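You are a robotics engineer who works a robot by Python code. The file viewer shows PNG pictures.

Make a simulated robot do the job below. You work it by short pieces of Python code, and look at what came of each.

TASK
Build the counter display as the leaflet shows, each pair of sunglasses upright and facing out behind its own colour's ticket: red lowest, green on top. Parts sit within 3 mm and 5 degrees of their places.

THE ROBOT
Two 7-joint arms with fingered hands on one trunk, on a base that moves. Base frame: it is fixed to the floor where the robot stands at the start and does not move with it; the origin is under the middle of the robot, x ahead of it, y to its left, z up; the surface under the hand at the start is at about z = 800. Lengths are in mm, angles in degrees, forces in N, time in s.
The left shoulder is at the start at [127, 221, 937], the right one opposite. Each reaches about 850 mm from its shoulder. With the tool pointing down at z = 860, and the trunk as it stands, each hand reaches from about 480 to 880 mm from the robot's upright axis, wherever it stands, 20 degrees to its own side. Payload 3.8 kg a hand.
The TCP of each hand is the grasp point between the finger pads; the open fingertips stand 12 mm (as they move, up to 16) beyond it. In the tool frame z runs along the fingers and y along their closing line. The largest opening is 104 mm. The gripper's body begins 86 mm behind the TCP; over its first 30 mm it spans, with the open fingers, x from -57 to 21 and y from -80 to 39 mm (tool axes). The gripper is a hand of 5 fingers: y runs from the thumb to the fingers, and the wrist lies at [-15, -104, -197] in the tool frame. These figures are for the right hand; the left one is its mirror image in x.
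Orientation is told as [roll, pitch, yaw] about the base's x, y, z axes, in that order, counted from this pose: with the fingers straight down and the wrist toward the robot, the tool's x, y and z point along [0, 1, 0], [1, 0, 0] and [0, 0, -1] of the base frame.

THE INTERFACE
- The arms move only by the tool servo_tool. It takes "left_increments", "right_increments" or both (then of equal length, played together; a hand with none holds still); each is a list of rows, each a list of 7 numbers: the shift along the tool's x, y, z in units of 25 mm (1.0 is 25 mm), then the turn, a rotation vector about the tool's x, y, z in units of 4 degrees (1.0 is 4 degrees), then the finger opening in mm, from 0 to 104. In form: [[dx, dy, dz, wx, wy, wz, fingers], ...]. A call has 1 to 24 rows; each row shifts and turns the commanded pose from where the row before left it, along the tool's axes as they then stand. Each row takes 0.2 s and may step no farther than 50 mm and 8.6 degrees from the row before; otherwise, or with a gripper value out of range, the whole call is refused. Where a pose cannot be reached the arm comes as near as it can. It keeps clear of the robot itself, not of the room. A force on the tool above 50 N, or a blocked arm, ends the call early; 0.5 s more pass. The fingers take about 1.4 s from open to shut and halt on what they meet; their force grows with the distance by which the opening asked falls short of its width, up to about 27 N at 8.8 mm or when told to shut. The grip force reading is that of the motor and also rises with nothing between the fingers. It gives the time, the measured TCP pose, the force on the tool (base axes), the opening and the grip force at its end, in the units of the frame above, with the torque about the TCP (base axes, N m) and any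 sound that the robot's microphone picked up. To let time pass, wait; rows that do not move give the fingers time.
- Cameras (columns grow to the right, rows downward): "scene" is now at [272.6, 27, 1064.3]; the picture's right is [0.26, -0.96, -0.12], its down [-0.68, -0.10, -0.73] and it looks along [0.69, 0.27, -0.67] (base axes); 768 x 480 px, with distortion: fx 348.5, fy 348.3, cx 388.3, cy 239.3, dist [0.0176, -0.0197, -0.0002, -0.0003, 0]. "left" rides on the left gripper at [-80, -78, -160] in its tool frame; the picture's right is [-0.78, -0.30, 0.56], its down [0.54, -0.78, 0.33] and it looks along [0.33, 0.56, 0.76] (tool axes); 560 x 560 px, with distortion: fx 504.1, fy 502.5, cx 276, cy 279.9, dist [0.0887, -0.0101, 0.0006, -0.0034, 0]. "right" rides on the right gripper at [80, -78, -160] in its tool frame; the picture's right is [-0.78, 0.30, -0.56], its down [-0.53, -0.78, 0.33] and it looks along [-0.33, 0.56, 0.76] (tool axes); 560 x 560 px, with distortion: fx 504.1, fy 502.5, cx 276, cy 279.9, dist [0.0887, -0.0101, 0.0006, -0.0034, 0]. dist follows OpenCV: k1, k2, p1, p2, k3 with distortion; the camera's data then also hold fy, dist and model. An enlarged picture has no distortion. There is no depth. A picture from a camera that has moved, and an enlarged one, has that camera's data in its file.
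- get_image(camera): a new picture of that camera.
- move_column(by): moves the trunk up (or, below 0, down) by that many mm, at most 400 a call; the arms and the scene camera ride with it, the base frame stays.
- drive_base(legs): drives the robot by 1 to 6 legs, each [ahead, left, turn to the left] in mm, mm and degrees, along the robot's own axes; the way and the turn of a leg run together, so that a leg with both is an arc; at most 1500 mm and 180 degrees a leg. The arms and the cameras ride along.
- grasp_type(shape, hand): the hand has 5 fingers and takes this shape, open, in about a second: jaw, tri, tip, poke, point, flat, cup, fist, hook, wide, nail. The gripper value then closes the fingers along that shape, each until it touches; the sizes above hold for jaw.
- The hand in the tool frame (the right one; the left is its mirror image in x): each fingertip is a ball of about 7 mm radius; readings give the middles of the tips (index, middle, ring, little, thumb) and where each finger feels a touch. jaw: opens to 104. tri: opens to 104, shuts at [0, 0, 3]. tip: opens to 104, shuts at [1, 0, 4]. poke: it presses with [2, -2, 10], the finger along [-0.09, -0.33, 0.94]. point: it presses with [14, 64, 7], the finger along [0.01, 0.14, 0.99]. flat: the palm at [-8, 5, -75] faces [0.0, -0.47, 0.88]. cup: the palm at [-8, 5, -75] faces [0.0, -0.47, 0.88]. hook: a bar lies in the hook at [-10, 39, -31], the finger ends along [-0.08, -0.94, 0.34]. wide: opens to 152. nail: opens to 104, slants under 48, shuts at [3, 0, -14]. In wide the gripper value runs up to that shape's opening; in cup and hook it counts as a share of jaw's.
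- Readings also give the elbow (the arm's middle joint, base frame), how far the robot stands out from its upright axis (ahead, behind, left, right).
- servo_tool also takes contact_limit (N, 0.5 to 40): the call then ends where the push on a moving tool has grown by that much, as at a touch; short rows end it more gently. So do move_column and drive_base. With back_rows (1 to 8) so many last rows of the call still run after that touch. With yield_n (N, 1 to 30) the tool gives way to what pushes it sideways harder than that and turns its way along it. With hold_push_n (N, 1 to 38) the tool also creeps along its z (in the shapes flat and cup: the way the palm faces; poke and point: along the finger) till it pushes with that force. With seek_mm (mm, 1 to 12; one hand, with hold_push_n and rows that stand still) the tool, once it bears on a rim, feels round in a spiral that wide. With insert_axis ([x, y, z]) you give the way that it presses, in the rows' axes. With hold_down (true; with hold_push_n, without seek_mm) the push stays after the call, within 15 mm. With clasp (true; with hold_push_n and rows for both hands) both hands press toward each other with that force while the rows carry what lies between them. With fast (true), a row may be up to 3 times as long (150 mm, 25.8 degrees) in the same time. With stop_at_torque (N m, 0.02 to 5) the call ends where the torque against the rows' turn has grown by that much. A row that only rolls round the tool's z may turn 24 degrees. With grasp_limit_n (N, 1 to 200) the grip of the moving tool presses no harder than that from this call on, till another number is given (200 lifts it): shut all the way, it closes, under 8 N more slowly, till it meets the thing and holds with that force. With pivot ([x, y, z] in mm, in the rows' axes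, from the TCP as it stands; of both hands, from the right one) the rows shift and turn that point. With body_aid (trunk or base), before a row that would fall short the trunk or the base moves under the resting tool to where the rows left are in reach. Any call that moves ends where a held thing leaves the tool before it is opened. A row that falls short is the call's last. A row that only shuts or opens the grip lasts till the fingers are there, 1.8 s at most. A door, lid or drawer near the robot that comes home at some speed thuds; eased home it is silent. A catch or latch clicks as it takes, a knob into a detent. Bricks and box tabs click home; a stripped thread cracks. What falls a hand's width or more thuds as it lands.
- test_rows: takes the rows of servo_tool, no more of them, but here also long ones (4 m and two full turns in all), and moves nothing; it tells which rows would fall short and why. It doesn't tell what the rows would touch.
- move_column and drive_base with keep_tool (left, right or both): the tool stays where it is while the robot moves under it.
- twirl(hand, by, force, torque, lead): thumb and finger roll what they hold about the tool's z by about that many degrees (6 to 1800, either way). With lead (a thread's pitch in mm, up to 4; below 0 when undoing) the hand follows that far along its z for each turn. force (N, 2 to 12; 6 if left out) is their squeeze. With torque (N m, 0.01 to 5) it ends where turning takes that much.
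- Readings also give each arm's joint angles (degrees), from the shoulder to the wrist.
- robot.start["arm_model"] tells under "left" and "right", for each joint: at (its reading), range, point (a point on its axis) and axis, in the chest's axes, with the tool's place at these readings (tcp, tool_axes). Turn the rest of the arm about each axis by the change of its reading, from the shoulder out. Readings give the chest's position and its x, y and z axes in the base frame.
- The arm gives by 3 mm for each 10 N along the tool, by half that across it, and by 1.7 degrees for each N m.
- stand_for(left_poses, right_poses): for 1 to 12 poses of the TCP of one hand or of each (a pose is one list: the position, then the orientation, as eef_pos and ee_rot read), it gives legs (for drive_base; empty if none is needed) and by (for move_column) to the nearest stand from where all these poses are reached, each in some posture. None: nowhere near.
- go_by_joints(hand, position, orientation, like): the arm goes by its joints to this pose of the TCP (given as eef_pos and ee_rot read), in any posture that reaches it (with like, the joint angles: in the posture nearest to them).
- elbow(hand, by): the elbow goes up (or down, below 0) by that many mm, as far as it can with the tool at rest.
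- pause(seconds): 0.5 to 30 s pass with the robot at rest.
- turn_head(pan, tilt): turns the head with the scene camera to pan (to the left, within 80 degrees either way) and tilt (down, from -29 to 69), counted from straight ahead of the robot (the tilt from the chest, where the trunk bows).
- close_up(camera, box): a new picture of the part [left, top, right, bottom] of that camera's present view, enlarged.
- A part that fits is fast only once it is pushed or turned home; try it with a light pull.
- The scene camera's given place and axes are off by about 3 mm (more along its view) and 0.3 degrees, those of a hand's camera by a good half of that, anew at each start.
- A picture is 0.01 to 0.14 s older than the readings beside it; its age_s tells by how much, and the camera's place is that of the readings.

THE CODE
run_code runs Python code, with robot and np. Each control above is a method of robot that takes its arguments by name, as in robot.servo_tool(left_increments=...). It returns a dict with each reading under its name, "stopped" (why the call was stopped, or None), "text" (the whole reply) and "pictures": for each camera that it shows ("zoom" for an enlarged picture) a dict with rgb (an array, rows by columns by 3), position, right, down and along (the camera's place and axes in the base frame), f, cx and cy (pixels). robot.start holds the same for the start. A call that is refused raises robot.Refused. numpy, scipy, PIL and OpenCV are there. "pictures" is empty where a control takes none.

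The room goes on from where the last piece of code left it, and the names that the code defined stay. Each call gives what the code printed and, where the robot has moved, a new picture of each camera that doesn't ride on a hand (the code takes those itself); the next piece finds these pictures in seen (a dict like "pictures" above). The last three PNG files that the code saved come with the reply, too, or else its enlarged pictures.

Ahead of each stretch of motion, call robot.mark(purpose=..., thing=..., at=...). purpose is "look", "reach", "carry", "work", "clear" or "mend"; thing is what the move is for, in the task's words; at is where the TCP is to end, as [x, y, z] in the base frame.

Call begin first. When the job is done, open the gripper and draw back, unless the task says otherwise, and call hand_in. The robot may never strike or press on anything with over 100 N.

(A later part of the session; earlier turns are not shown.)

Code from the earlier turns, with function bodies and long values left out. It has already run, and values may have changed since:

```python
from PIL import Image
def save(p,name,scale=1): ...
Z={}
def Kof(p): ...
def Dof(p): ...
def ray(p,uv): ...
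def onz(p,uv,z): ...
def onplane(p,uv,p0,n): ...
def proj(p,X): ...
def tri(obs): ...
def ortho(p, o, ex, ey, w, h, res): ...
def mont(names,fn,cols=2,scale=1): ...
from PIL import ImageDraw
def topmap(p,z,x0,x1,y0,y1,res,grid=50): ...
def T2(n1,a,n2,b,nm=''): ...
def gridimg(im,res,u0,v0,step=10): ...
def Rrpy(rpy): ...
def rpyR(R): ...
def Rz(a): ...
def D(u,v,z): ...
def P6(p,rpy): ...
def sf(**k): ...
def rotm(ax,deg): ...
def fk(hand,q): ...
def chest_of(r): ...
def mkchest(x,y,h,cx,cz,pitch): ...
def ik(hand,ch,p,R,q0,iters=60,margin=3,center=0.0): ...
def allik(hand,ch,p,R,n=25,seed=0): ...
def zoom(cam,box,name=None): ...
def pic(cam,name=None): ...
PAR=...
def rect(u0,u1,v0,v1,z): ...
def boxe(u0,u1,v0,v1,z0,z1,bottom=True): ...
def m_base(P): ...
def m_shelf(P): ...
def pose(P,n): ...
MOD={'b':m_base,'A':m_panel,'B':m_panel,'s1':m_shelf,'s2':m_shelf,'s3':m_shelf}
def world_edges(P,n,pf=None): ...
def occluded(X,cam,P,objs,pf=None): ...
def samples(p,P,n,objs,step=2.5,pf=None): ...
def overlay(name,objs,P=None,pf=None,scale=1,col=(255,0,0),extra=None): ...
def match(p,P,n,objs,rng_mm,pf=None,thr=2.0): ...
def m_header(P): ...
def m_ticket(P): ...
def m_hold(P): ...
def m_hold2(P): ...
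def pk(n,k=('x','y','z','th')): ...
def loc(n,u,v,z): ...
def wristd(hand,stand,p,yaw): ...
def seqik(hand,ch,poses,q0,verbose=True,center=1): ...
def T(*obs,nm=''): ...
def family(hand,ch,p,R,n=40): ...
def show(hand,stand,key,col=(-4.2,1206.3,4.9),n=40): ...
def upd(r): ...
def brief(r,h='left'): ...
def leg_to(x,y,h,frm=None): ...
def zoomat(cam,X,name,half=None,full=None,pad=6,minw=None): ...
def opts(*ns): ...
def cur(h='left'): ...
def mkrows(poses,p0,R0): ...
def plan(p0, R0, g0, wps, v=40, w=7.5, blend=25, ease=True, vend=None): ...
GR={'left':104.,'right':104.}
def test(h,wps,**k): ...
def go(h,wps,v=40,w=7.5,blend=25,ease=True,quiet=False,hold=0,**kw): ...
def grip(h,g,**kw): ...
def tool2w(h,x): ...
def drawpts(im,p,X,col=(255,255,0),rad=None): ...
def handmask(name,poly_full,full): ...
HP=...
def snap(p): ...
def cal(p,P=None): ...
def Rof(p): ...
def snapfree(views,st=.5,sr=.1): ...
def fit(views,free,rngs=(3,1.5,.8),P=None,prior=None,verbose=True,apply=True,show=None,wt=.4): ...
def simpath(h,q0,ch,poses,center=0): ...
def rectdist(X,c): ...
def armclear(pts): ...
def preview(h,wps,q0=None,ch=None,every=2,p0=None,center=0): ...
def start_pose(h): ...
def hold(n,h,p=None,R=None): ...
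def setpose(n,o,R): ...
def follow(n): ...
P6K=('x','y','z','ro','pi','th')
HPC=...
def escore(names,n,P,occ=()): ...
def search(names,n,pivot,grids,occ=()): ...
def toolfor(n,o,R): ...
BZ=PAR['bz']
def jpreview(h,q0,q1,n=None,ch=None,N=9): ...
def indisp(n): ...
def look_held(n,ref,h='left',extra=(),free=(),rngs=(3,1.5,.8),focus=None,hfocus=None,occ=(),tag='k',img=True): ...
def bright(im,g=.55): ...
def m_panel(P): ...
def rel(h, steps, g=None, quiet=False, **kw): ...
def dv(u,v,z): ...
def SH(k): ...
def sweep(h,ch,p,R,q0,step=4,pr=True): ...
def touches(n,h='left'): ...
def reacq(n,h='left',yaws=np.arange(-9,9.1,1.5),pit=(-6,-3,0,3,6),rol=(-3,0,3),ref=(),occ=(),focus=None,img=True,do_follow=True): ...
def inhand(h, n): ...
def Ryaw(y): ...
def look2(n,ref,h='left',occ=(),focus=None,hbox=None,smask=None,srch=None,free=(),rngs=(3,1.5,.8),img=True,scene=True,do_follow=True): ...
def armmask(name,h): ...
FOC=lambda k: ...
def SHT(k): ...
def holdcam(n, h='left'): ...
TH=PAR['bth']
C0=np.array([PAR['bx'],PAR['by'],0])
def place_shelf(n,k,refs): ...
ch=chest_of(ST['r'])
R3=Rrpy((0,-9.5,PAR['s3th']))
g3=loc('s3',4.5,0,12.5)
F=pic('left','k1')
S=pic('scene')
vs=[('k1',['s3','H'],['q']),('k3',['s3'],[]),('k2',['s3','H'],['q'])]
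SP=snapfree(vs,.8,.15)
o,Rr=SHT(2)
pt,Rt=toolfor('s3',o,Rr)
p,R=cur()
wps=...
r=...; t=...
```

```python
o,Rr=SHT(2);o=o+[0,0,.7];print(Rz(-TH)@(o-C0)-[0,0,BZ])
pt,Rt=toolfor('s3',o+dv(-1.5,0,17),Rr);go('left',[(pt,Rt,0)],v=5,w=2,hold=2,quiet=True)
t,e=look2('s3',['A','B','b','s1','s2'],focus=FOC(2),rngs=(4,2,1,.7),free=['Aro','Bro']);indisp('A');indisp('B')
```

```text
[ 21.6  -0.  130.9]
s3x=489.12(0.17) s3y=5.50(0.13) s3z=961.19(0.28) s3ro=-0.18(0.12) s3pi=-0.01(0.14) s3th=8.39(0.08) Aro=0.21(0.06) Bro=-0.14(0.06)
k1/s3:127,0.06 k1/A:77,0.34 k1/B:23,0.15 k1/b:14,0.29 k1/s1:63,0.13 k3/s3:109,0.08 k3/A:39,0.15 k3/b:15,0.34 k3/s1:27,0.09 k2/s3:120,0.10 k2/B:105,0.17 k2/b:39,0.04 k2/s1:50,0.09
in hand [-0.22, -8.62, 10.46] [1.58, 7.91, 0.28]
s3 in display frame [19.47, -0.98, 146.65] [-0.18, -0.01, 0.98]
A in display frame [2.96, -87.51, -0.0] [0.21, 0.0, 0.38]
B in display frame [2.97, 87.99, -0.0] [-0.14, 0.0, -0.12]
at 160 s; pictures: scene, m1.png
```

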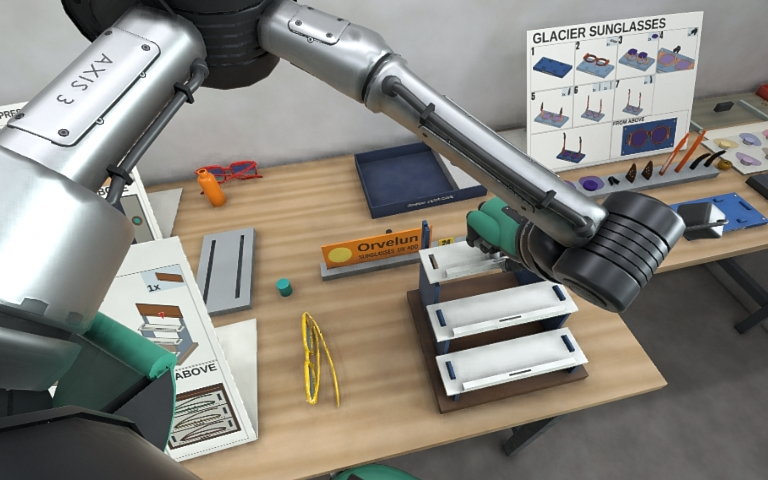

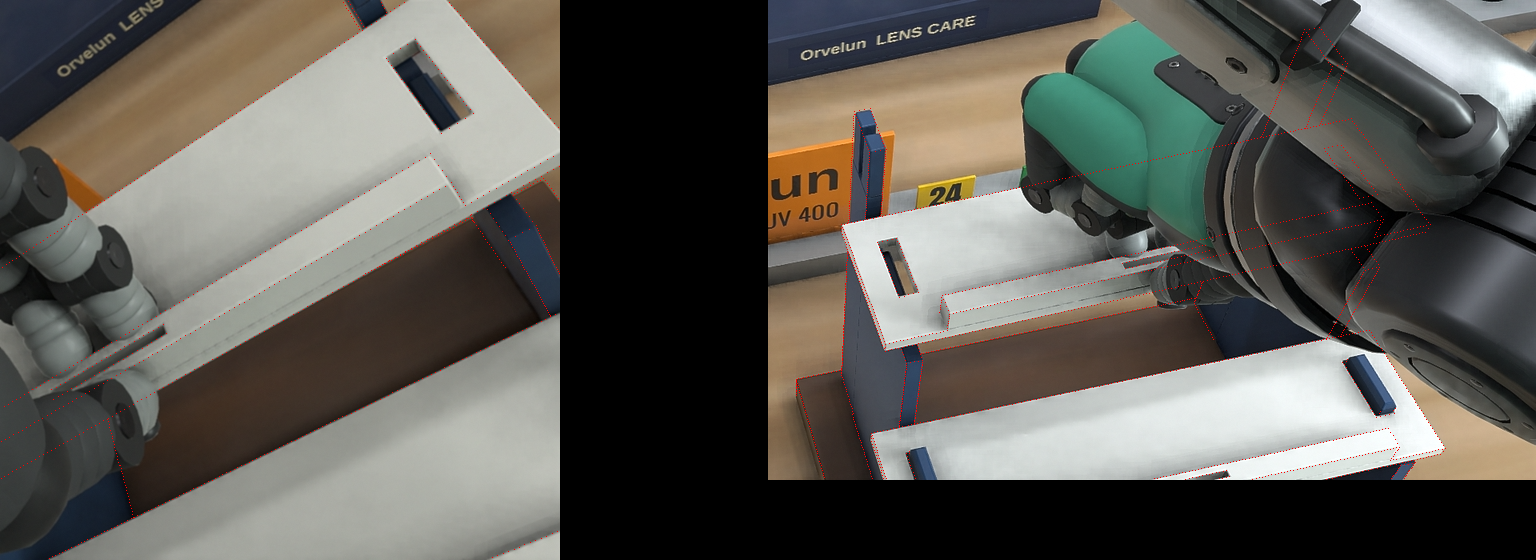

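```python
o,Rr=SHT(2);o=o+[0,0,.7];print(Rz(-TH)@(o-C0)-[0,0,BZ])
pt,Rt=toolfor('s3',o+dv(-.6,0,13),Rr);go('left',[(pt,Rt,0)],v=6,w=2,quiet=True)
r=rel('left',[dv(0,0,-2.5)]*7,contact_limit=4)
t,e=look2('s3',['A','B','b','s1','s2'],focus=FOC(2),srch=[(-3,-1.5,0,1.5,3),(-2,0,2),(-1,0,1)],rngs=(4,2,1,.7))
```

```text
[ 21.6   0.3 130.9]
stop: stopped in row 7 (left hand): the force on the tool changed by as much as was asked; the commanded pose now lies on the row's line, as far along as the tool got | pos [497.5, 9.8, 957.4] [-1.8, -8.3, 7.4] F [0.2, -0.4, 0.0] T [-0.02, 0.02, 0.04] gap 5.1 grip 10.4 
   q [109.3, 15.4, -113.7, 117.3, 62.5, -99.4, 140.2] elbow [526.7, 274.6, 1267.5] base [118.1, 191.5, -29.9] chest [111.3, 194.4, 1209.6]
   >> left_touch: [[-7.8, 2.6, 4.7], [9.2, 2.3, 1.8], -, -, [-0.1, -5.8, 3.5]]
   >> left joints allow a turn about the tool's z of: [100.0, -40.0]
   >> stops so far: 2
   >> stopped in row 7 (left hand): the force on the tool changed by as much as was asked; the commanded pose now lies on the row's line, as far along as the tool got
   moved [ -0.3  -2.3 -14.2]
[(np.float32(2.6595576), (0, 0, 0)), (np.float32(3.2885242), (0, -2, 0)), (np.float32(3.5551739), (1.5, 0, 1))]
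s3x=490.39(0.16) s3y=7.39(0.06) s3z=945.75(0.27) s3ro=0.20(0.11) s3pi=0.02(0.15) s3th=7.60(0.08)
k1/s3:117,0.04 k1/A:89,0.17 k1/B:23,0.07 k1/b:2,0.29 k1/s1:68,0.15 k3/s3:99,0.05 k3/A:36,0.12 k3/b:3,0.06 k3/s1:29,0.07 k2/s3:104,0.05 k2/B:109,0.16 k2/b:21,0.23 k2/s1:34,0.08
in hand [0.47, -8.48, 10.59] [1.99, 7.93, 0.28]
s3 in display frame [20.97, 0.72, 131.22] [0.2, 0.02, 0.18]
at 164 s; pictures: scene, m1.png
```

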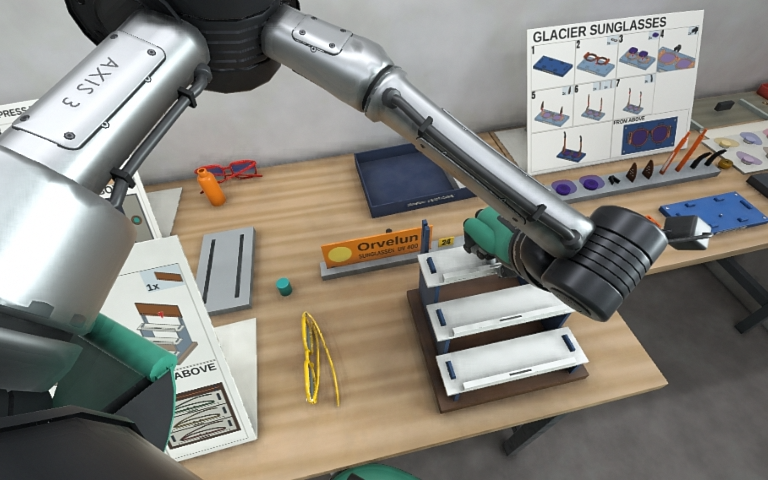

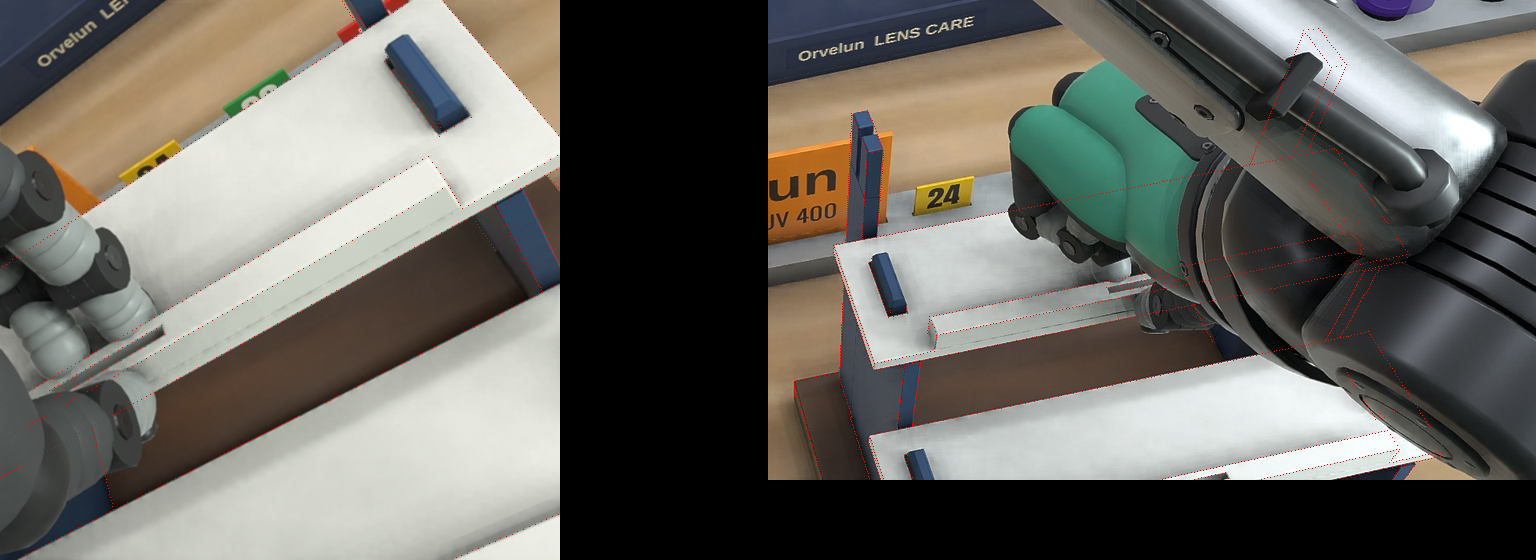

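```python
p,R=cur();robot.mark(purpose='clear',thing='third shelf',at=[float(x) for x in p+[0,0,80]])
r=grip('left',18)
ims=[]
for k,pp,ee in(('f2',(685.0,443.3,1019.0),(-0.1,-0.2,-82.6)),('i2',(683.0,440.4,1020.8),(0.1,0.2,-82.9))):
    Rr=Rrpy(ee);o=np.array(pp)+Rr@[-4,-150,-200]
    I=Image.fromarray(ortho(cal(Z[k]),o,Rr[:,1],Rr[:,2],220,230,3.4));d=ImageDraw.Draw(I,'RGBA')
    for y in range(-150,71,10):
        d.line([((y+150)*3.4,0),((y+150)*3.4,I.height)],fill=(255,255,0,120 if y%50==0 else 45))
        if y%20==0: d.text(((y+150)*3.4+1,1),str(y),fill=(255,0,0))
    for z in range(-200,31,10):
        d.line([(0,(z+200)*3.4),(I.width,(z+200)*3.4)],fill=(255,255,0,120 if z%50==0 else 45));d.text((1,(z+200)*3.4+1),str(z),fill=(255,0,0))
    ims.append(np.array(I))
mont(ims,'m1.png')
```

```text
stop: None | pos [496.2, 10.5, 958.0] [-1.8, -8.3, 7.4] F [0.1, -0.1, -0.4] T [0.0, 0.01, -0.02] gap 18.4 grip 0.0 
   q [109.2, 15.2, -113.7, 117.3, 62.5, -99.5, 140.3] elbow [523.0, 265.4, 1268.1] base [118.1, 191.6, -29.9] chest [111.3, 194.5, 1209.6]
   >> left joints allow a turn about the tool's z of: [100.0, -40.0]
   >> stops so far: 2
   tips [[-8.1, 16.2, 4.1], [9.0, 16.4, 4.3], [24.8, -8.1, -57.6], [37.5, -8.4, -66.4], [-0.5, -16.2, 3.0]]
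at 165 s; pictures: scene, m1.png
```

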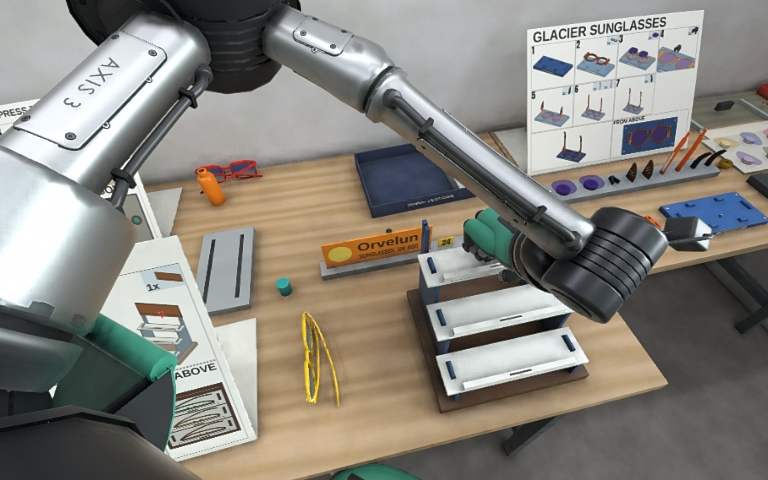

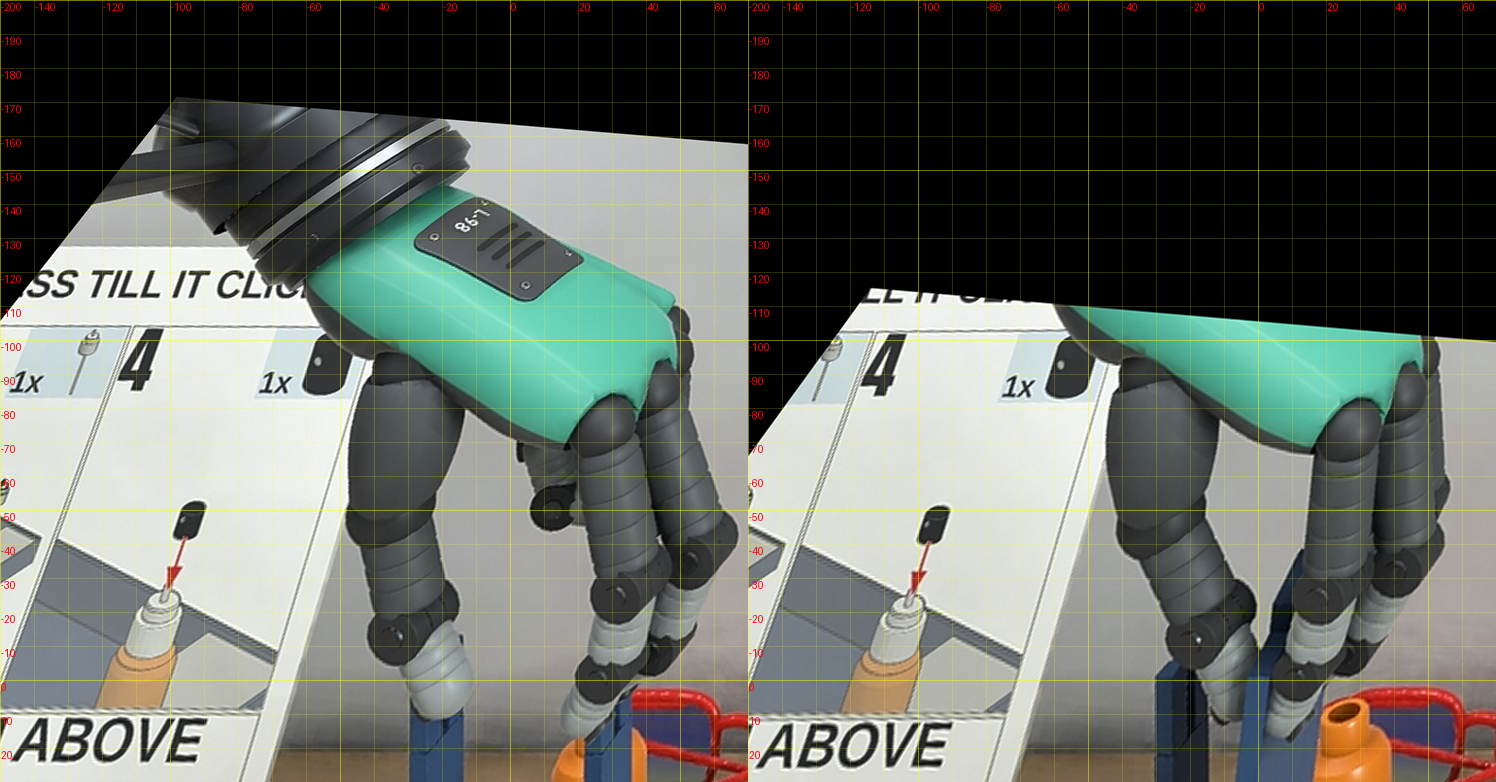

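```python
p,R=cur();RH=Rrpy((0,-4,PAR['Hth']-180));gH=loc('H',0,0,-9.5)
wps=[(p+dv(-3,0,85),R,20),(np.array([590,30,1050]),Rrpy((0,-6,-35)),20),(np.array([650,130,1030]),Rrpy((0,-4,-105)),22),(gH+[0,0,90],RH,22),(gH+[0,0,25],RH,22)]
q=preview('left',wps+[(gH,RH,20),(gH+[0,0,200],RH,0),(D(87,0,1080),RH,0),(D(87,0,1018),RH,0)],every=3)
t=test('left',wps+[(gH,RH,20),(gH+[0,0,200],RH,0),(D(87,0,1080),RH,0),(D(87,0,1018),RH,0)])
```

```text
[495.  10. 997.] [ 113.   17. -110.  119.   67. -102.  138.] e0 elb [ 524.  279. 1287.] [215. 243. 272. 243.]
[ 524.   16. 1045.] [ 119.   28. -108.  123.   64.  -94.  119.] e0 elb [ 529.  339. 1309.] [218. 247. 263. 245.]
[ 574.   27. 1049.] [ 120.   44. -111.  124.   59.  -73.   90.] e0 elb [ 531.  418. 1295.] [206. 224. 227. 218.]
[ 603.   52. 1046.] [ 120.   57. -113.  123.   66.  -53.   56.] e0 elb [ 517.  482. 1273.] [193. 203. 201. 195.]
[ 622.   83. 1039.] [ 118.   65. -113.  116.   92.  -43.    9.] e0 elb [ 503.  517. 1254.] [180. 191. 190. 183.]
[ 641.  115. 1033.] [ 111.   66. -107.  104.  119.  -51.  -37.] e0 elb [ 504.  519. 1238.] [167. 176. 190. 176.]
[ 647.  137. 1018.] [ 105.   62. -103.   92.  132.  -66.  -67.] e0 elb [ 517.  499. 1229.] [159. 168. 191. 168.]
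[641. 149. 995.] [ 101.   56. -102.   82.  136.  -80.  -89.] e0 elb [ 531.  468. 1220.] [152. 162. 187. 162.]
[636. 162. 972.] [  98.   49. -103.   75.  134.  -93. -108.] e0 elb [ 541.  435. 1212.] [145. 156. 184. 156.]
[633. 169. 906.] [  92.   44. -105.   69.  130.  -94. -122.] e0 elb [ 545.  410. 1187.] [125. 133. 164. 132.]
[633. 169. 951.] [  96.   46. -104.   72.  131.  -98. -118.] e0 elb [ 545.  418. 1205.] [139. 149. 179. 149.]
[ 630.  163. 1062.] [ 106.   46. -100.   73.  136. -107. -110.] e0 elb [ 542.  420. 1245.] [171. 187. 226. 187.]
[ 581.   65. 1077.] [ 106.   33.  -98.   71.  140. -101. -101.] e0 elb [ 545.  356. 1254.] [179. 195. 251. 195.]
[ 556.   15. 1018.] [ 101.   26. -100.   68.  138.  -94. -101.] e0 elb [ 544.  317. 1230.] [167. 181. 245. 181.]
test: every row is in reach
left fingertips at the last pose, as now bent (base frame): [[540.0, 21.0, 1015.0], [542.0, 4.0, 1015.0], [571.0, -8.0, 1075.0], [574.0, -20.0, 1082.0], [574.0, 18.0, 1013.0]]
at 165 s; pictures: scene
```

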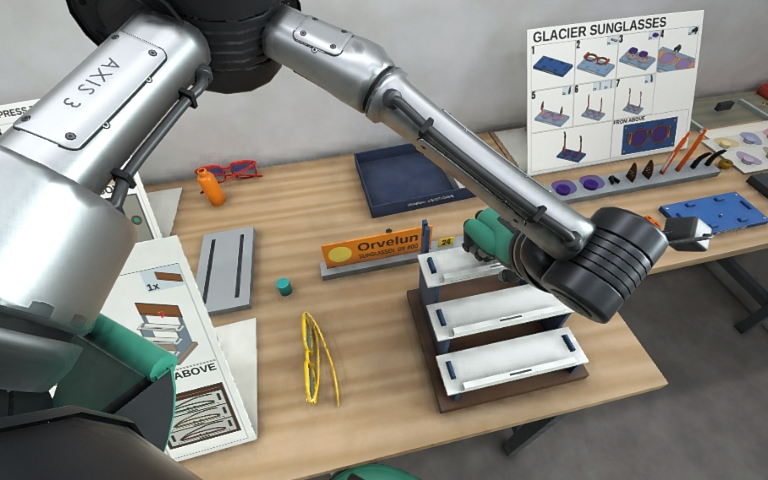

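```python
robot.mark(purpose='reach',thing='header',at=[float(x) for x in gH])
r=go('left',wps,v=45,w=8,hold=1)
F=pic('left','k1');handmask('k1',HP,F);zoom('left',[200,200,560,560],'k3');handmask('k3',HP,F);S=pic('scene');zoomat('scene',opts('H'),'k2',full=S);armmask('k2','left');zoomat('scene',opts('b','A','B'),'k4',full=S);armmask('k4','left')
PAR.update(qx=644.5,qy=94.5,qz=814.5,qL=378)
vs=[('k1',['H','s3','B','b'],['q','s1']),('k3',['H'],['q']),('k2',['H'],['q','B']),('k4',['b','A','B','s1','s2','s3'],[])];SP=snapfree(vs,.8,.15)
fit(vs,pk('s3',('x','y','z','th'))+pk('s1',('x','y','z','th'))+['Aro','Bro','Hpi']*0+list(SP),prior=SP);inhand('left','H');indisp('s3');indisp('s1')
mont([overlay('k1',['H','s3','B','b','q']),overlay('k4',['b','A','B','s1','s2','s3'])],'m1.png')
```

```text
stop: None | pos [633.6, 169.2, 891.7] [0.0, -4.3, -172.7] F [0.3, -0.2, 0.6] T [-0.03, 0.0, 0.02] gap 22.3 grip 0.0 
   q [90.4, 43.0, -105.3, 67.4, 129.7, -93.8, -123.3] elbow [545.5, 403.7, 1182.5] base [118.1, 191.6, -29.9] chest [111.2, 194.6, 1209.6]
   >> left joints allow a turn about the tool's z of: [70.0, -260.0]
   >> stops so far: 2
   off [ 1.1  0.2 -3. ]
s3x=489.63(0.12) s3y=7.38(0.09) s3z=946.46(0.17) s3th=7.46(0.04) s1x=434.98(0.15) s1y=0.45(0.13) s1z=898.64(0.29) s1th=7.42(0.04)
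k1/H:37,0.14 k1/s3:71,0.20 k1/B:55,0.37 k1/b:28,0.16 k3/H:37,0.16 k2/H:48,0.13 k4/b:110,0.54 k4/A:159,0.27 k4/B:169,0.24 k4/s1:243,0.08 k4/s2:248,0.15 k4/s3:248,0.06
in hand [0.57, -1.76, 14.26] [0.09, -4.07, -179.82]
s3 in display frame [20.22, 0.81, 131.92] [0.2, 0.02, 0.04]
s1 in display frame [-34.87, 1.0, 84.1] [0.16, 0.04, 0.0]
at 171 s; pictures: scene, m1.png
```

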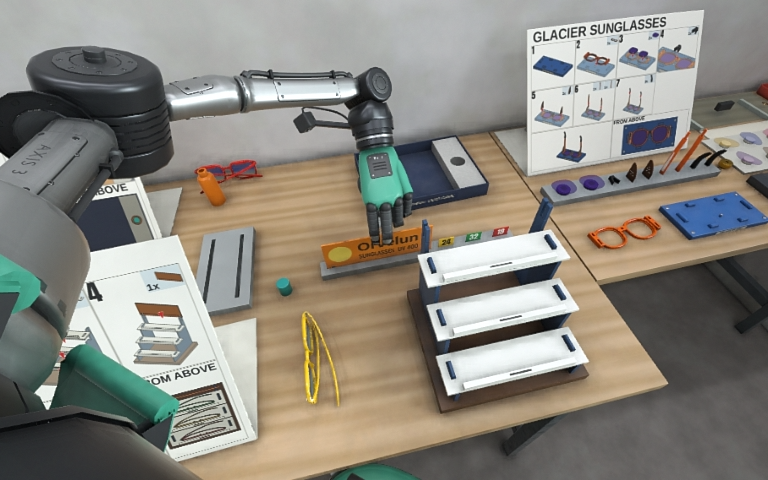

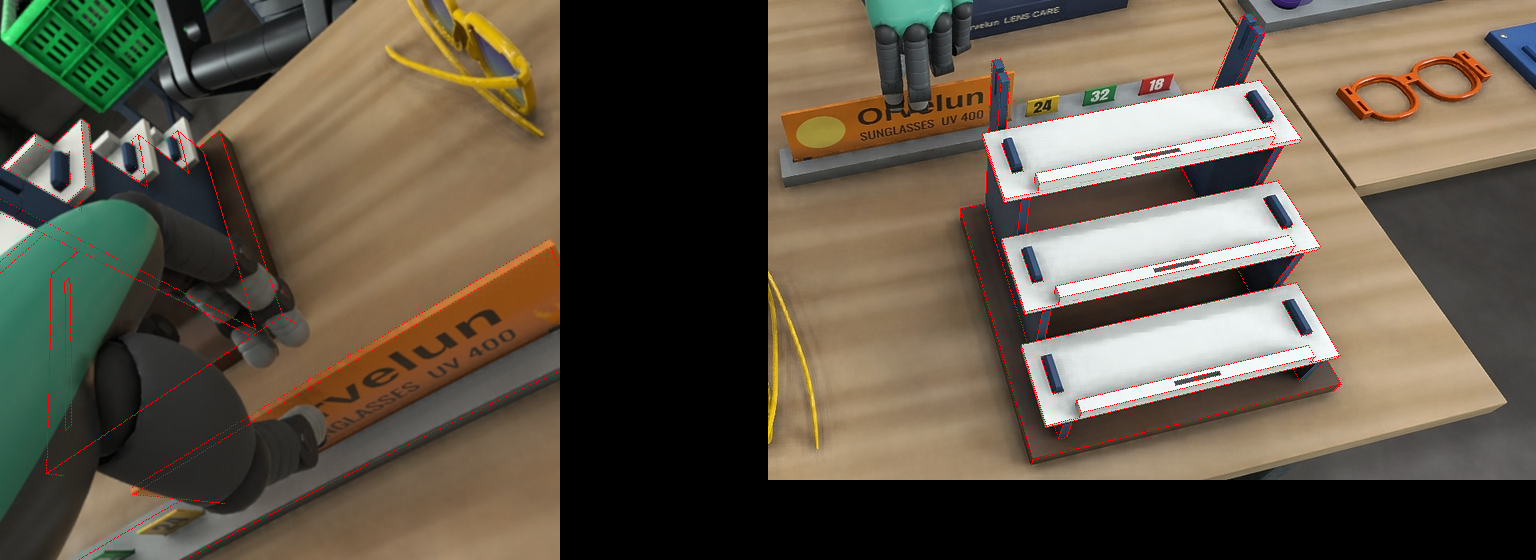

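```python
r=rel('left',[dv(.2,0,-8),dv(.2,0,-8),dv(0,0,-6),dv(0,0,-2)],g=[20,18,16,14],contact_limit=4,quiet=True);assert not r['stopped']
r=upd(robot.servo_tool(left_increments=[[0,0,0,0,0,0,0]]*2,grasp_limit_n=9));GR['left']=0;brief(r);print(r['left_fingertips'])
hold('H','left')
robot.mark(purpose='carry',thing='header',at=[float(x) for x in D(87,0,1018)])
r=rel('left',[dv(0,0,4),dv(0,0,7),dv(0,0,10),dv(0,0,14),dv(0,0,10),dv(0,0,3),dv(0,0,0)],quiet=True)
PAR.update(Hro=0,Hpi=0)
t,e=look2('H',['b'],occ=['B','s3','s1','s2'],hbox=[130,220,560,560],focus=np.vstack([opts('H'),opts('H')+[0,0,45]]),srch=[(-3,0,3),(-4,-2,0,2,4),np.arange(-6,6.1,1.5)],free=['eH']);touches('H')
```

```text
stop: None | pos [633.9, 168.7, 869.6] [0.1, -4.3, -172.7] F [0.2, 0.6, -0.4] T [0.02, 0.0, 0.03] gap 0.0 grip 9.5 
   q [89.4, 41.6, -107.8, 65.2, 130.6, -91.9, -125.7] elbow [550.7, 395.8, 1173.4] base [118.1, 191.5, -29.9] chest [111.4, 194.1, 1209.1]
   >> left_touch: [[-9.3, -1.0, 4.7], [7.8, -1.4, 4.3], -, -, [-0.7, -4.1, 3.3]]
   >> left joints allow a turn about the tool's z of: [60.0, -100.0]
   >> stops so far: 2
[[-8.9, 4.4, 4.2], [8.6, 3.9, 4.0], [25.1, -6.8, -60.7], [35.8, -7.9, -66.5], [-0.9, -9.3, 2.9]]
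[(np.float32(9.402812), (0, -2, np.float64(-1.5))), (np.float32(9.557222), (-3, -2, np.float64(0.0))), (np.float32(9.621794), (0, -2, np.float64(0.0)))]
Hx=634.43(0.83) Hy=168.83(0.42) Hz=926.52(1.14) Hro=-0.55(0.16) Hpi=0.56(0.15) Hth=7.14(0.10) eH=73.75(0.34)
k1/H:63,0.09 k1/b:44,0.15 k3/H:66,0.11 k3/b:43,0.28 k2/H:111,0.03
in hand [-0.36, -1.28, -8.42] [-0.58, -3.59, 179.79]
H in display frame [184.65, 142.22, 111.99] [-0.55, 0.56, -0.28]
tips in part [[ -5.1   7.1 -12.8]
 [ -4.9 -10.9 -12.4]
 [  8.7  -0.8 -12.4]]
touch in part [[0.6, 6.0, -13.1], [0.7, -11.3, -14.0], [4.0, -2.1, -12.2]]
at 176 s; pictures: scene, m1.png
```

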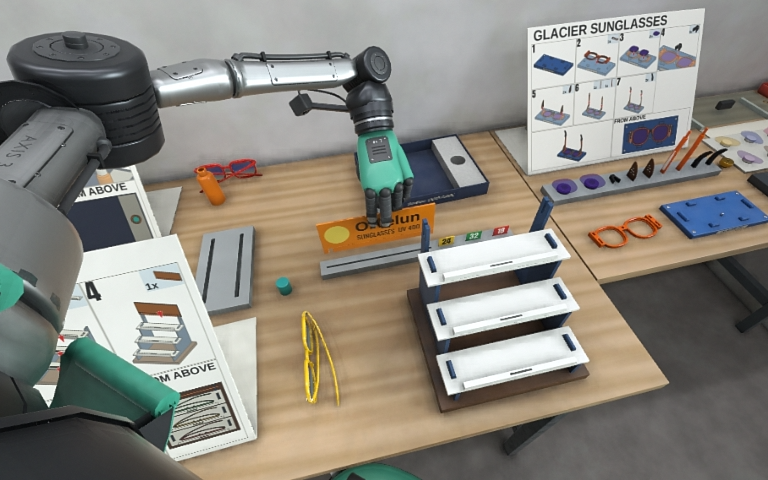

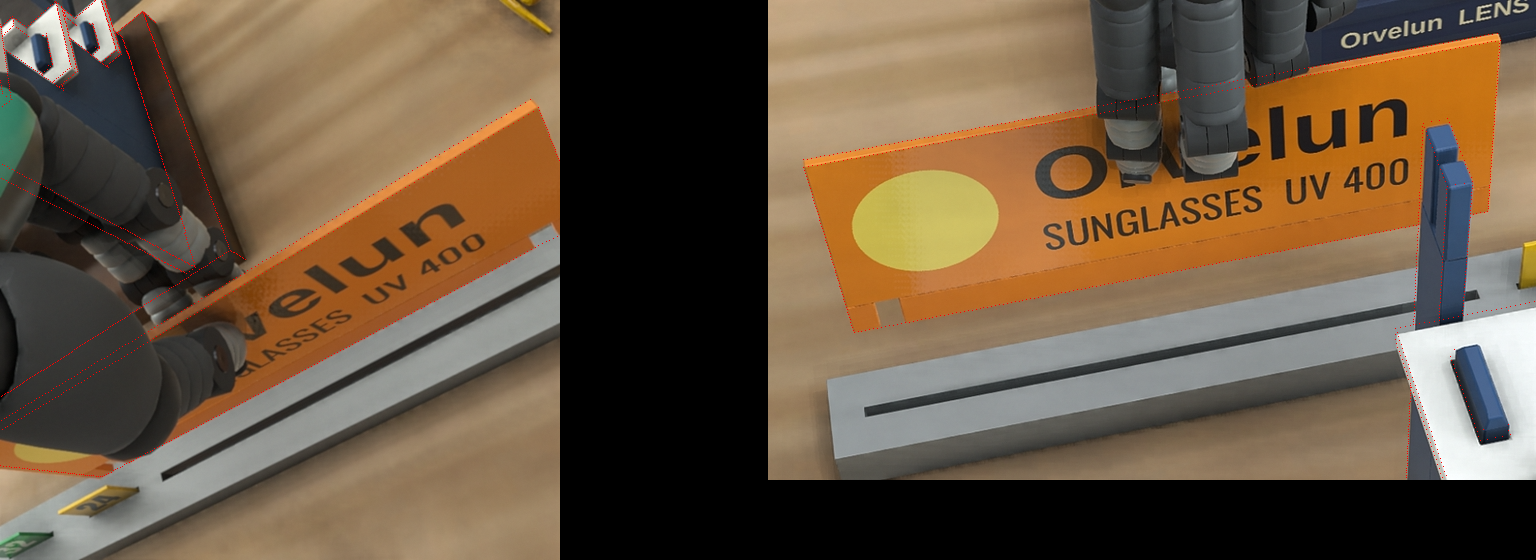

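```python
def m_header(P):
    t=P['eT']/2;L=P['eL']/2;H=P['eH'];n=P['eN'];w=P['eW']/2
    pts=[(-L,0),(L,0),(L,-H),(88+w,-H),(88+w,-H+n),(88-w,-H+n),(88-w,-H),(-88+w,-H),(-88+w,-H+n),(-88-w,-H+n),(-88-w,-H),(-L,-H)];E=[]
    for i in range(len(pts)):
        a,b=pts[i],pts[(i+1)%len(pts)]
        for s in(-t,t): E.append(((s,a[0],a[1]),(s,b[0],b[1])))
        E.append(((-t,a[0],a[1]),(t,a[0],a[1])))
    return E,[(-t,t,-L,L,-H+n,0),(-t,t,-88+w,88-w,-H,-H+n+.1),(-t,t,88+w,L,-H,-H+n+.1),(-t,t,-L,-88-w,-H,-H+n+.1)]
MOD['H']=m_header;PAR.update(eH=74.,eN=14.,eW=7.4)
def m_panel(P):
    f=-P['pL']/2;t=P['pT']/2;d=P['pD'];E=[];B=[];g0,g1=-77.,73.
    pts=[(f,0)]
    for k in range(3):
        h=P['pH0']+k*P['pH'];pts+=[(f+k*d,h),(f+(k+1)*d,h)];B.append((f+k*d,f+(k+1)*d,-t,t,0,h))
        c=f+k*d+P['tU'];B.append((c-P['tL']/2,c+P['tL']/2,-t,t,h,h+P['tH']))
        for s in(-t,t):
            for e in(-1,1): E.append(((c+e*P['tL']/2,s,h),(c+e*P['tL']/2,s,h+P['tH']-4)))
    a,b,T_,F_=84-P['pG']/2,84+P['pG']/2,P['pPost'],P['pFork']
    pts+=[(f+3*d,T_),(a,T_),(a,F_),(b,F_),(b,T_),(-f,T_),(-f,0),(g1,0),(g1,-P['gH']),(g0,-P['gH']),(g0,0)]
    B+=[(f+3*d,-f,-t,t,0,F_),(f+3*d,a,-t,t,F_-.1,T_),(b,-f,-t,t,F_-.1,T_),(g0,g1,-t,t,-P['gH'],0)]
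    for i in range(len(pts)):
        a,b=pts[i],pts[(i+1)%len(pts)]
        for s in(-t,t): E.append(((a[0],s,a[1]),(b[0],s,b[1])))
        E.append(((a[0],-t,a[1]),(a[0],t,a[1])))
    return E,B
MOD['A']=MOD['B']=m_panel;PAR['pG']=4.2
def HT():
    a=loc('A',84,0,152+60);b=loc('B',84,0,152+60);d=b-a;return (a+b)/2,Rz(np.degrees(np.arctan2(d[1],d[0]))-90)
holdcam('H');o,Rr=HT();pt,Rt=toolfor('H',o,Rr);p,R=cur();print(pt,rpyR(Rt))
wps=[(np.r_[p[:2],1060],R,0),(pt+dv(40,50,75),Rt,0),(pt+dv(0,0,66),Rt,0),(pt+dv(0,0,47),Rt,0)]
r=go('left',wps,v=38,w=6,hold=2,blend=18)
HF=np.array([D(87,v,z) for v in(-110,110) for z in(940,1080)])
t,e=look2('H',['A','B','s3'],occ=['b','s1','s2'],hbox=[200,220,560,560],focus=HF,srch=[(-3,-1.5,0,1.5,3),(-2,0,2),np.arange(-3,3.1,1)],free=['eN','eW'])
```

```text
[ 554.1   14.9 1018.2] [  -0.5   -3.7 -172.4]
stop: None | pos [553.0, 17.0, 1066.8] [-0.5, -3.7, -172.2] F [0.3, 0.7, -0.7] T [0.0, 0.01, 0.01] gap 0.0 grip 9.2 
   q [104.7, 26.0, -98.3, 68.9, 139.9, -96.8, -97.6] elbow [540.8, 319.1, 1250.6] base [118.1, 191.6, -29.9] chest [109.8, 194.3, 1212.5]
   >> left_touch: [[-7.5, -1.2, 3.7], [9.6, -1.2, 2.8], -, -, [-0.4, -3.5, 3.2]]
   >> left joints allow a turn about the tool's z of: [70.0, -280.0]
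   >> stops so far: 2
   off [-1.1  2.1  1.6]
[(np.float32(7.6291695), (0, 0, np.float64(1.0))), (np.float32(7.800788), (-1.5, 0, np.float64(0.0))), (np.float32(7.862602), (-1.5, 0, np.float64(1.0)))]
Hx=552.77(0.11) Hy=17.89(0.11) Hz=1077.48(0.13) Hro=-0.61(0.07) Hpi=-0.72(0.08) Hth=8.48(0.05) eN=11.80(0.29) eW=7.79(0.15)
k1/H:105,0.18 k1/A:115,0.34 k1/B:34,0.37 k1/s3:55,0.33 k3/H:90,0.15 k3/A:112,0.23 k3/B:35,0.25 k3/s3:58,0.29 k2/H:163,0.19 k2/A:79,0.34 k2/B:81,0.16 k2/s3:67,0.06
in hand [-0.52, -1.85, -10.48] [-1.13, -4.07, -179.53]
H in display frame [84.19, 3.08, 262.95] [-0.61, -0.72, 1.06]
at 179 s; pictures: scene, m1.png
```

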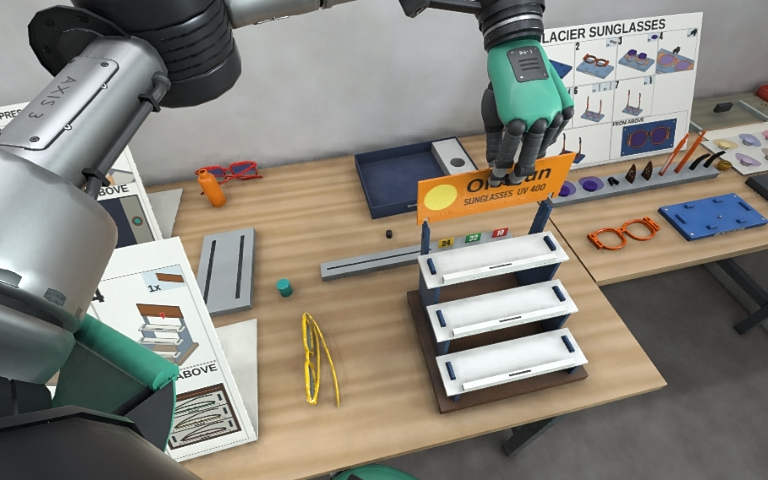

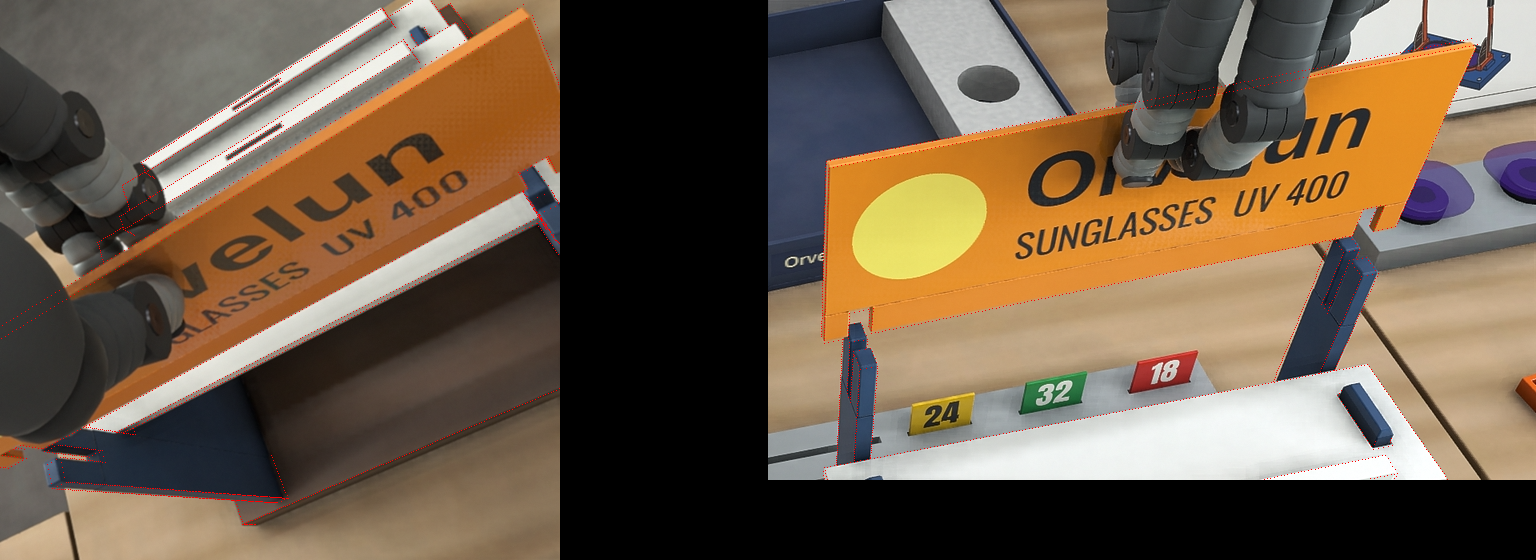

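```python
def fine_header(free=()):
    S=pic('scene');F=Z['k1']
    zoomat('scene',[loc('B',84,0,178)],'n1',full=S,minw=80);zoomat('scene',[loc('A',84,0,178)],'n2',full=S,minw=80)
    zoomat('left',[loc('B',84,0,178)],'n3',full=F,minw=100);zoomat('left',[loc('A',84,0,178)],'n4',full=F,minw=100)
    for k in('n3','n4'): handmask(k,HPC,F)
    vs=[(k,['H','A','B','s3'],['b','s1','s2']) for k in('k1','k2','k3','n1','n2','n3','n4')];SP=snapfree(vs,.8,.15)
    pr=dict(SP);pr.update({n+a:(0,.3) for n in'AB' for a in('ro','pi')});pr.update({n+'th':(TH,.3) for n in 'AB'});pr.update({n+a:(PAR[n+a],.7) for n in('A','B','s3') for a in'xyz'})
    fit(vs,pk('H',P6K)+list(free)+list(SP),prior=pr,rngs=(2,1,.6));hold('H','left')
    o,R=pose(PAR,'H');out=[]
    for n,v in(('B',88),('A',-88)):
        d=Rz(-TH)@(o+R@[0,v,-PAR['eH']+PAR['eN']]-loc(n,84,0,178));out.append(d);print('notch top vs fork',n,np.round(d,2).tolist())
    indisp('H')
    mont([overlay(k,['H','A','B','s3']) for k in('n1','n2','n3','n4')],'m1.png',scale=.8)
    return out
for n in'AB': PAR.setdefault(n+'pi',0.)
d=fine_header(free=pk('A',P6K)+pk('B',P6K)+pk('s3')+['eN','eW','eH','pG','pPost'])
```

```text
Hx=553.34(0.37) Hy=17.27(0.38) Hz=1076.84(0.37) Hro=-0.40(0.07) Hpi=-0.86(0.09) Hth=8.09(0.10) Ax=483.42(0.46) Ay=-82.81(0.45) Az=814.85(0.41) Aro=0.00(0.09) Api=0.14(0.09) Ath=7.16(0.20) Bx=461.25(0.55) By=92.07(0.46) Bz=814.71(0.44) Bro=-0.02(0.12) Bpi=0.01(0.18) Bth=7.12(0.19) s3x=490.39(0.37) s3y=7.13(0.38) s3z=946.10(0.39) s3th=7.36(0.10) eN=11.89(0.17) eW=7.89(0.12) eH=73.35(0.13) pG=4.67(0.07) pPost=178.42(0.27)
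k1/H:103,0.13 k1/A:121,0.17 k1/B:33,0.29 k1/s3:52,0.21 k2/H:163,0.06 k2/A:86,0.20 k2/B:79,0.12 k2/s3:69,0.03 k3/H:93,0.10 k3/A:121,0.10 k3/B:38,0.26 k3/s3:56,0.23 n1/H:47,0.09 n1/B:73,0.14 n1/s3:5,0.16 n2/H:35,0.06 n2/A:70,0.24 n3/H:19,0.26 n3/B:48,0.15 n3/s3:13,0.05 n4/H:23,0.27 n4/A:67,0.14 n4/s3:1,0.15
notch top vs fork B [-2.46, 1.88, 22.07]
notch top vs fork A [-0.21, 2.2, 23.35]
H in display frame [84.68, 2.39, 262.31] [-0.4, -0.86, 0.67]
at 179 s; pictures: m1.png
```

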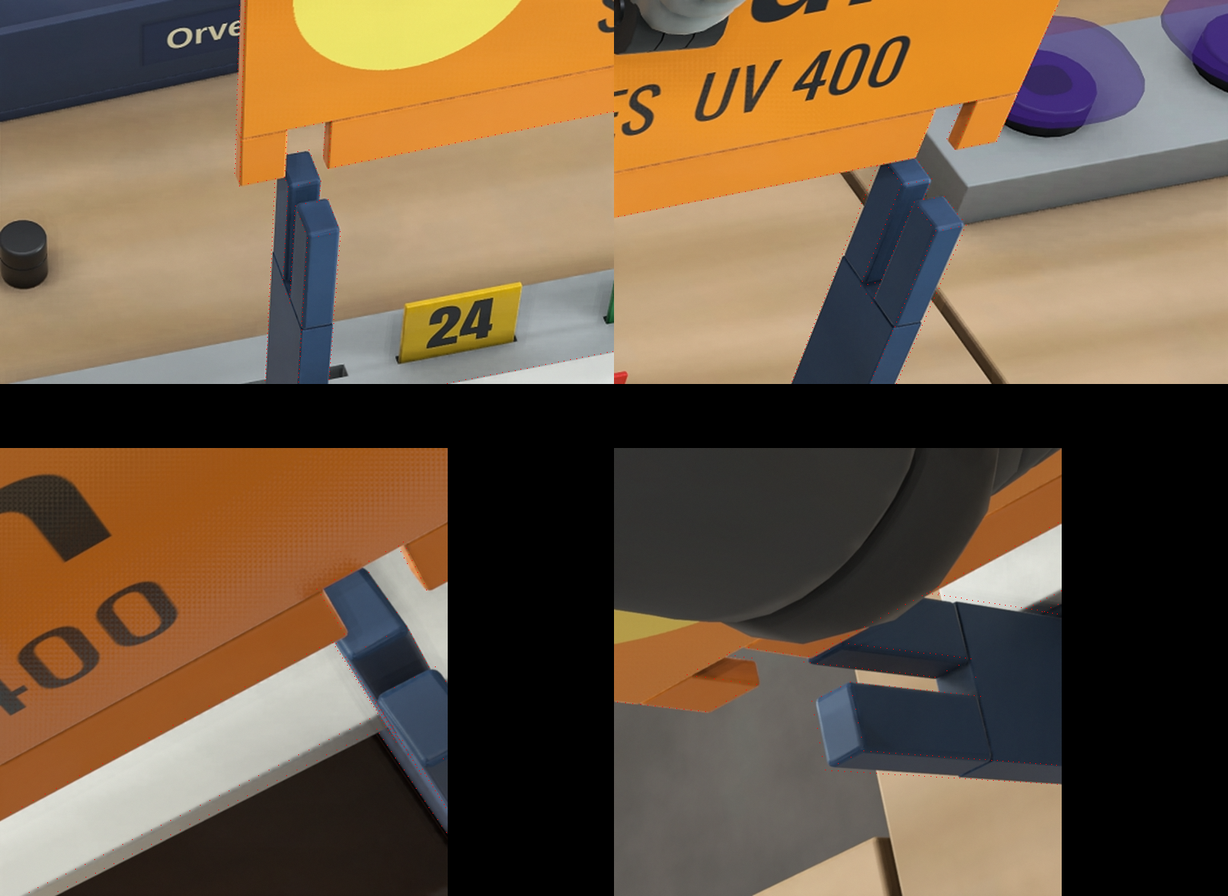

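```python
def HT(dz=0):
    h=PAR['eH']-PAR['eN'];a=loc('A',84,0,178);b=loc('B',84,0,178);d=b-a;return (a+b)/2+[0,0,h+dz],Rz(np.degrees(np.arctan2(d[1],d[0]))-90)
o,Rr=HT(14);pt,Rt=toolfor('H',o,Rr);go('left',[(pt,Rt,0)],v=5,w=2,hold=2,quiet=True)
t,e=look2('H',['A','B','s3'],occ=['b','s1','s2'],hbox=[200,220,560,560],focus=HF,img=False)
d=fine_header()
```

```text
Hx=557.19(0.10) Hy=15.45(0.09) Hz=1068.16(0.10) Hro=0.25(0.06) Hpi=-0.20(0.07) Hth=7.27(0.04)
k1/H:104,0.13 k1/A:105,0.18 k1/B:39,0.47 k1/s3:56,0.22 k3/H:93,0.08 k3/A:106,0.15 k3/B:38,0.30 k3/s3:56,0.21 k2/H:164,0.07 k2/A:80,0.22 k2/B:78,0.13 k2/s3:68,0.03
in hand [0.11, -1.86, -10.71] [-1.0, -4.25, -179.74]
H in display frame [88.26, 0.1, 253.63] [0.25, -0.2, -0.15]
Hx=557.20(0.09) Hy=15.40(0.07) Hz=1068.15(0.08) Hro=0.25(0.05) Hpi=-0.20(0.06) Hth=7.26(0.03)
k1/H:104,0.15 k1/A:105,0.19 k1/B:39,0.53 k1/s3:56,0.23 k2/H:164,0.07 k2/A:80,0.22 k2/B:78,0.11 k2/s3:68,0.03 k3/H:92,0.10 k3/A:107,0.16 k3/B:39,0.31 k3/s3:56,0.23 n1/H:49,0.10 n1/B:72,0.14 n1/s3:5,0.16 n2/H:36,0.06 n2/A:68,0.25 n3/H:19,0.25 n3/B:46,0.08 n3/s3:10,0.24 n4/H:24,0.24 n4/A:49,0.16
notch top vs fork B [1.67, 0.23, 14.37]
notch top vs fork A [1.39, 0.53, 13.65]
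H in display frame [88.26, 0.05, 253.62] [0.25, -0.2, -0.15]
at 180 s; pictures: scene, m1.png
```

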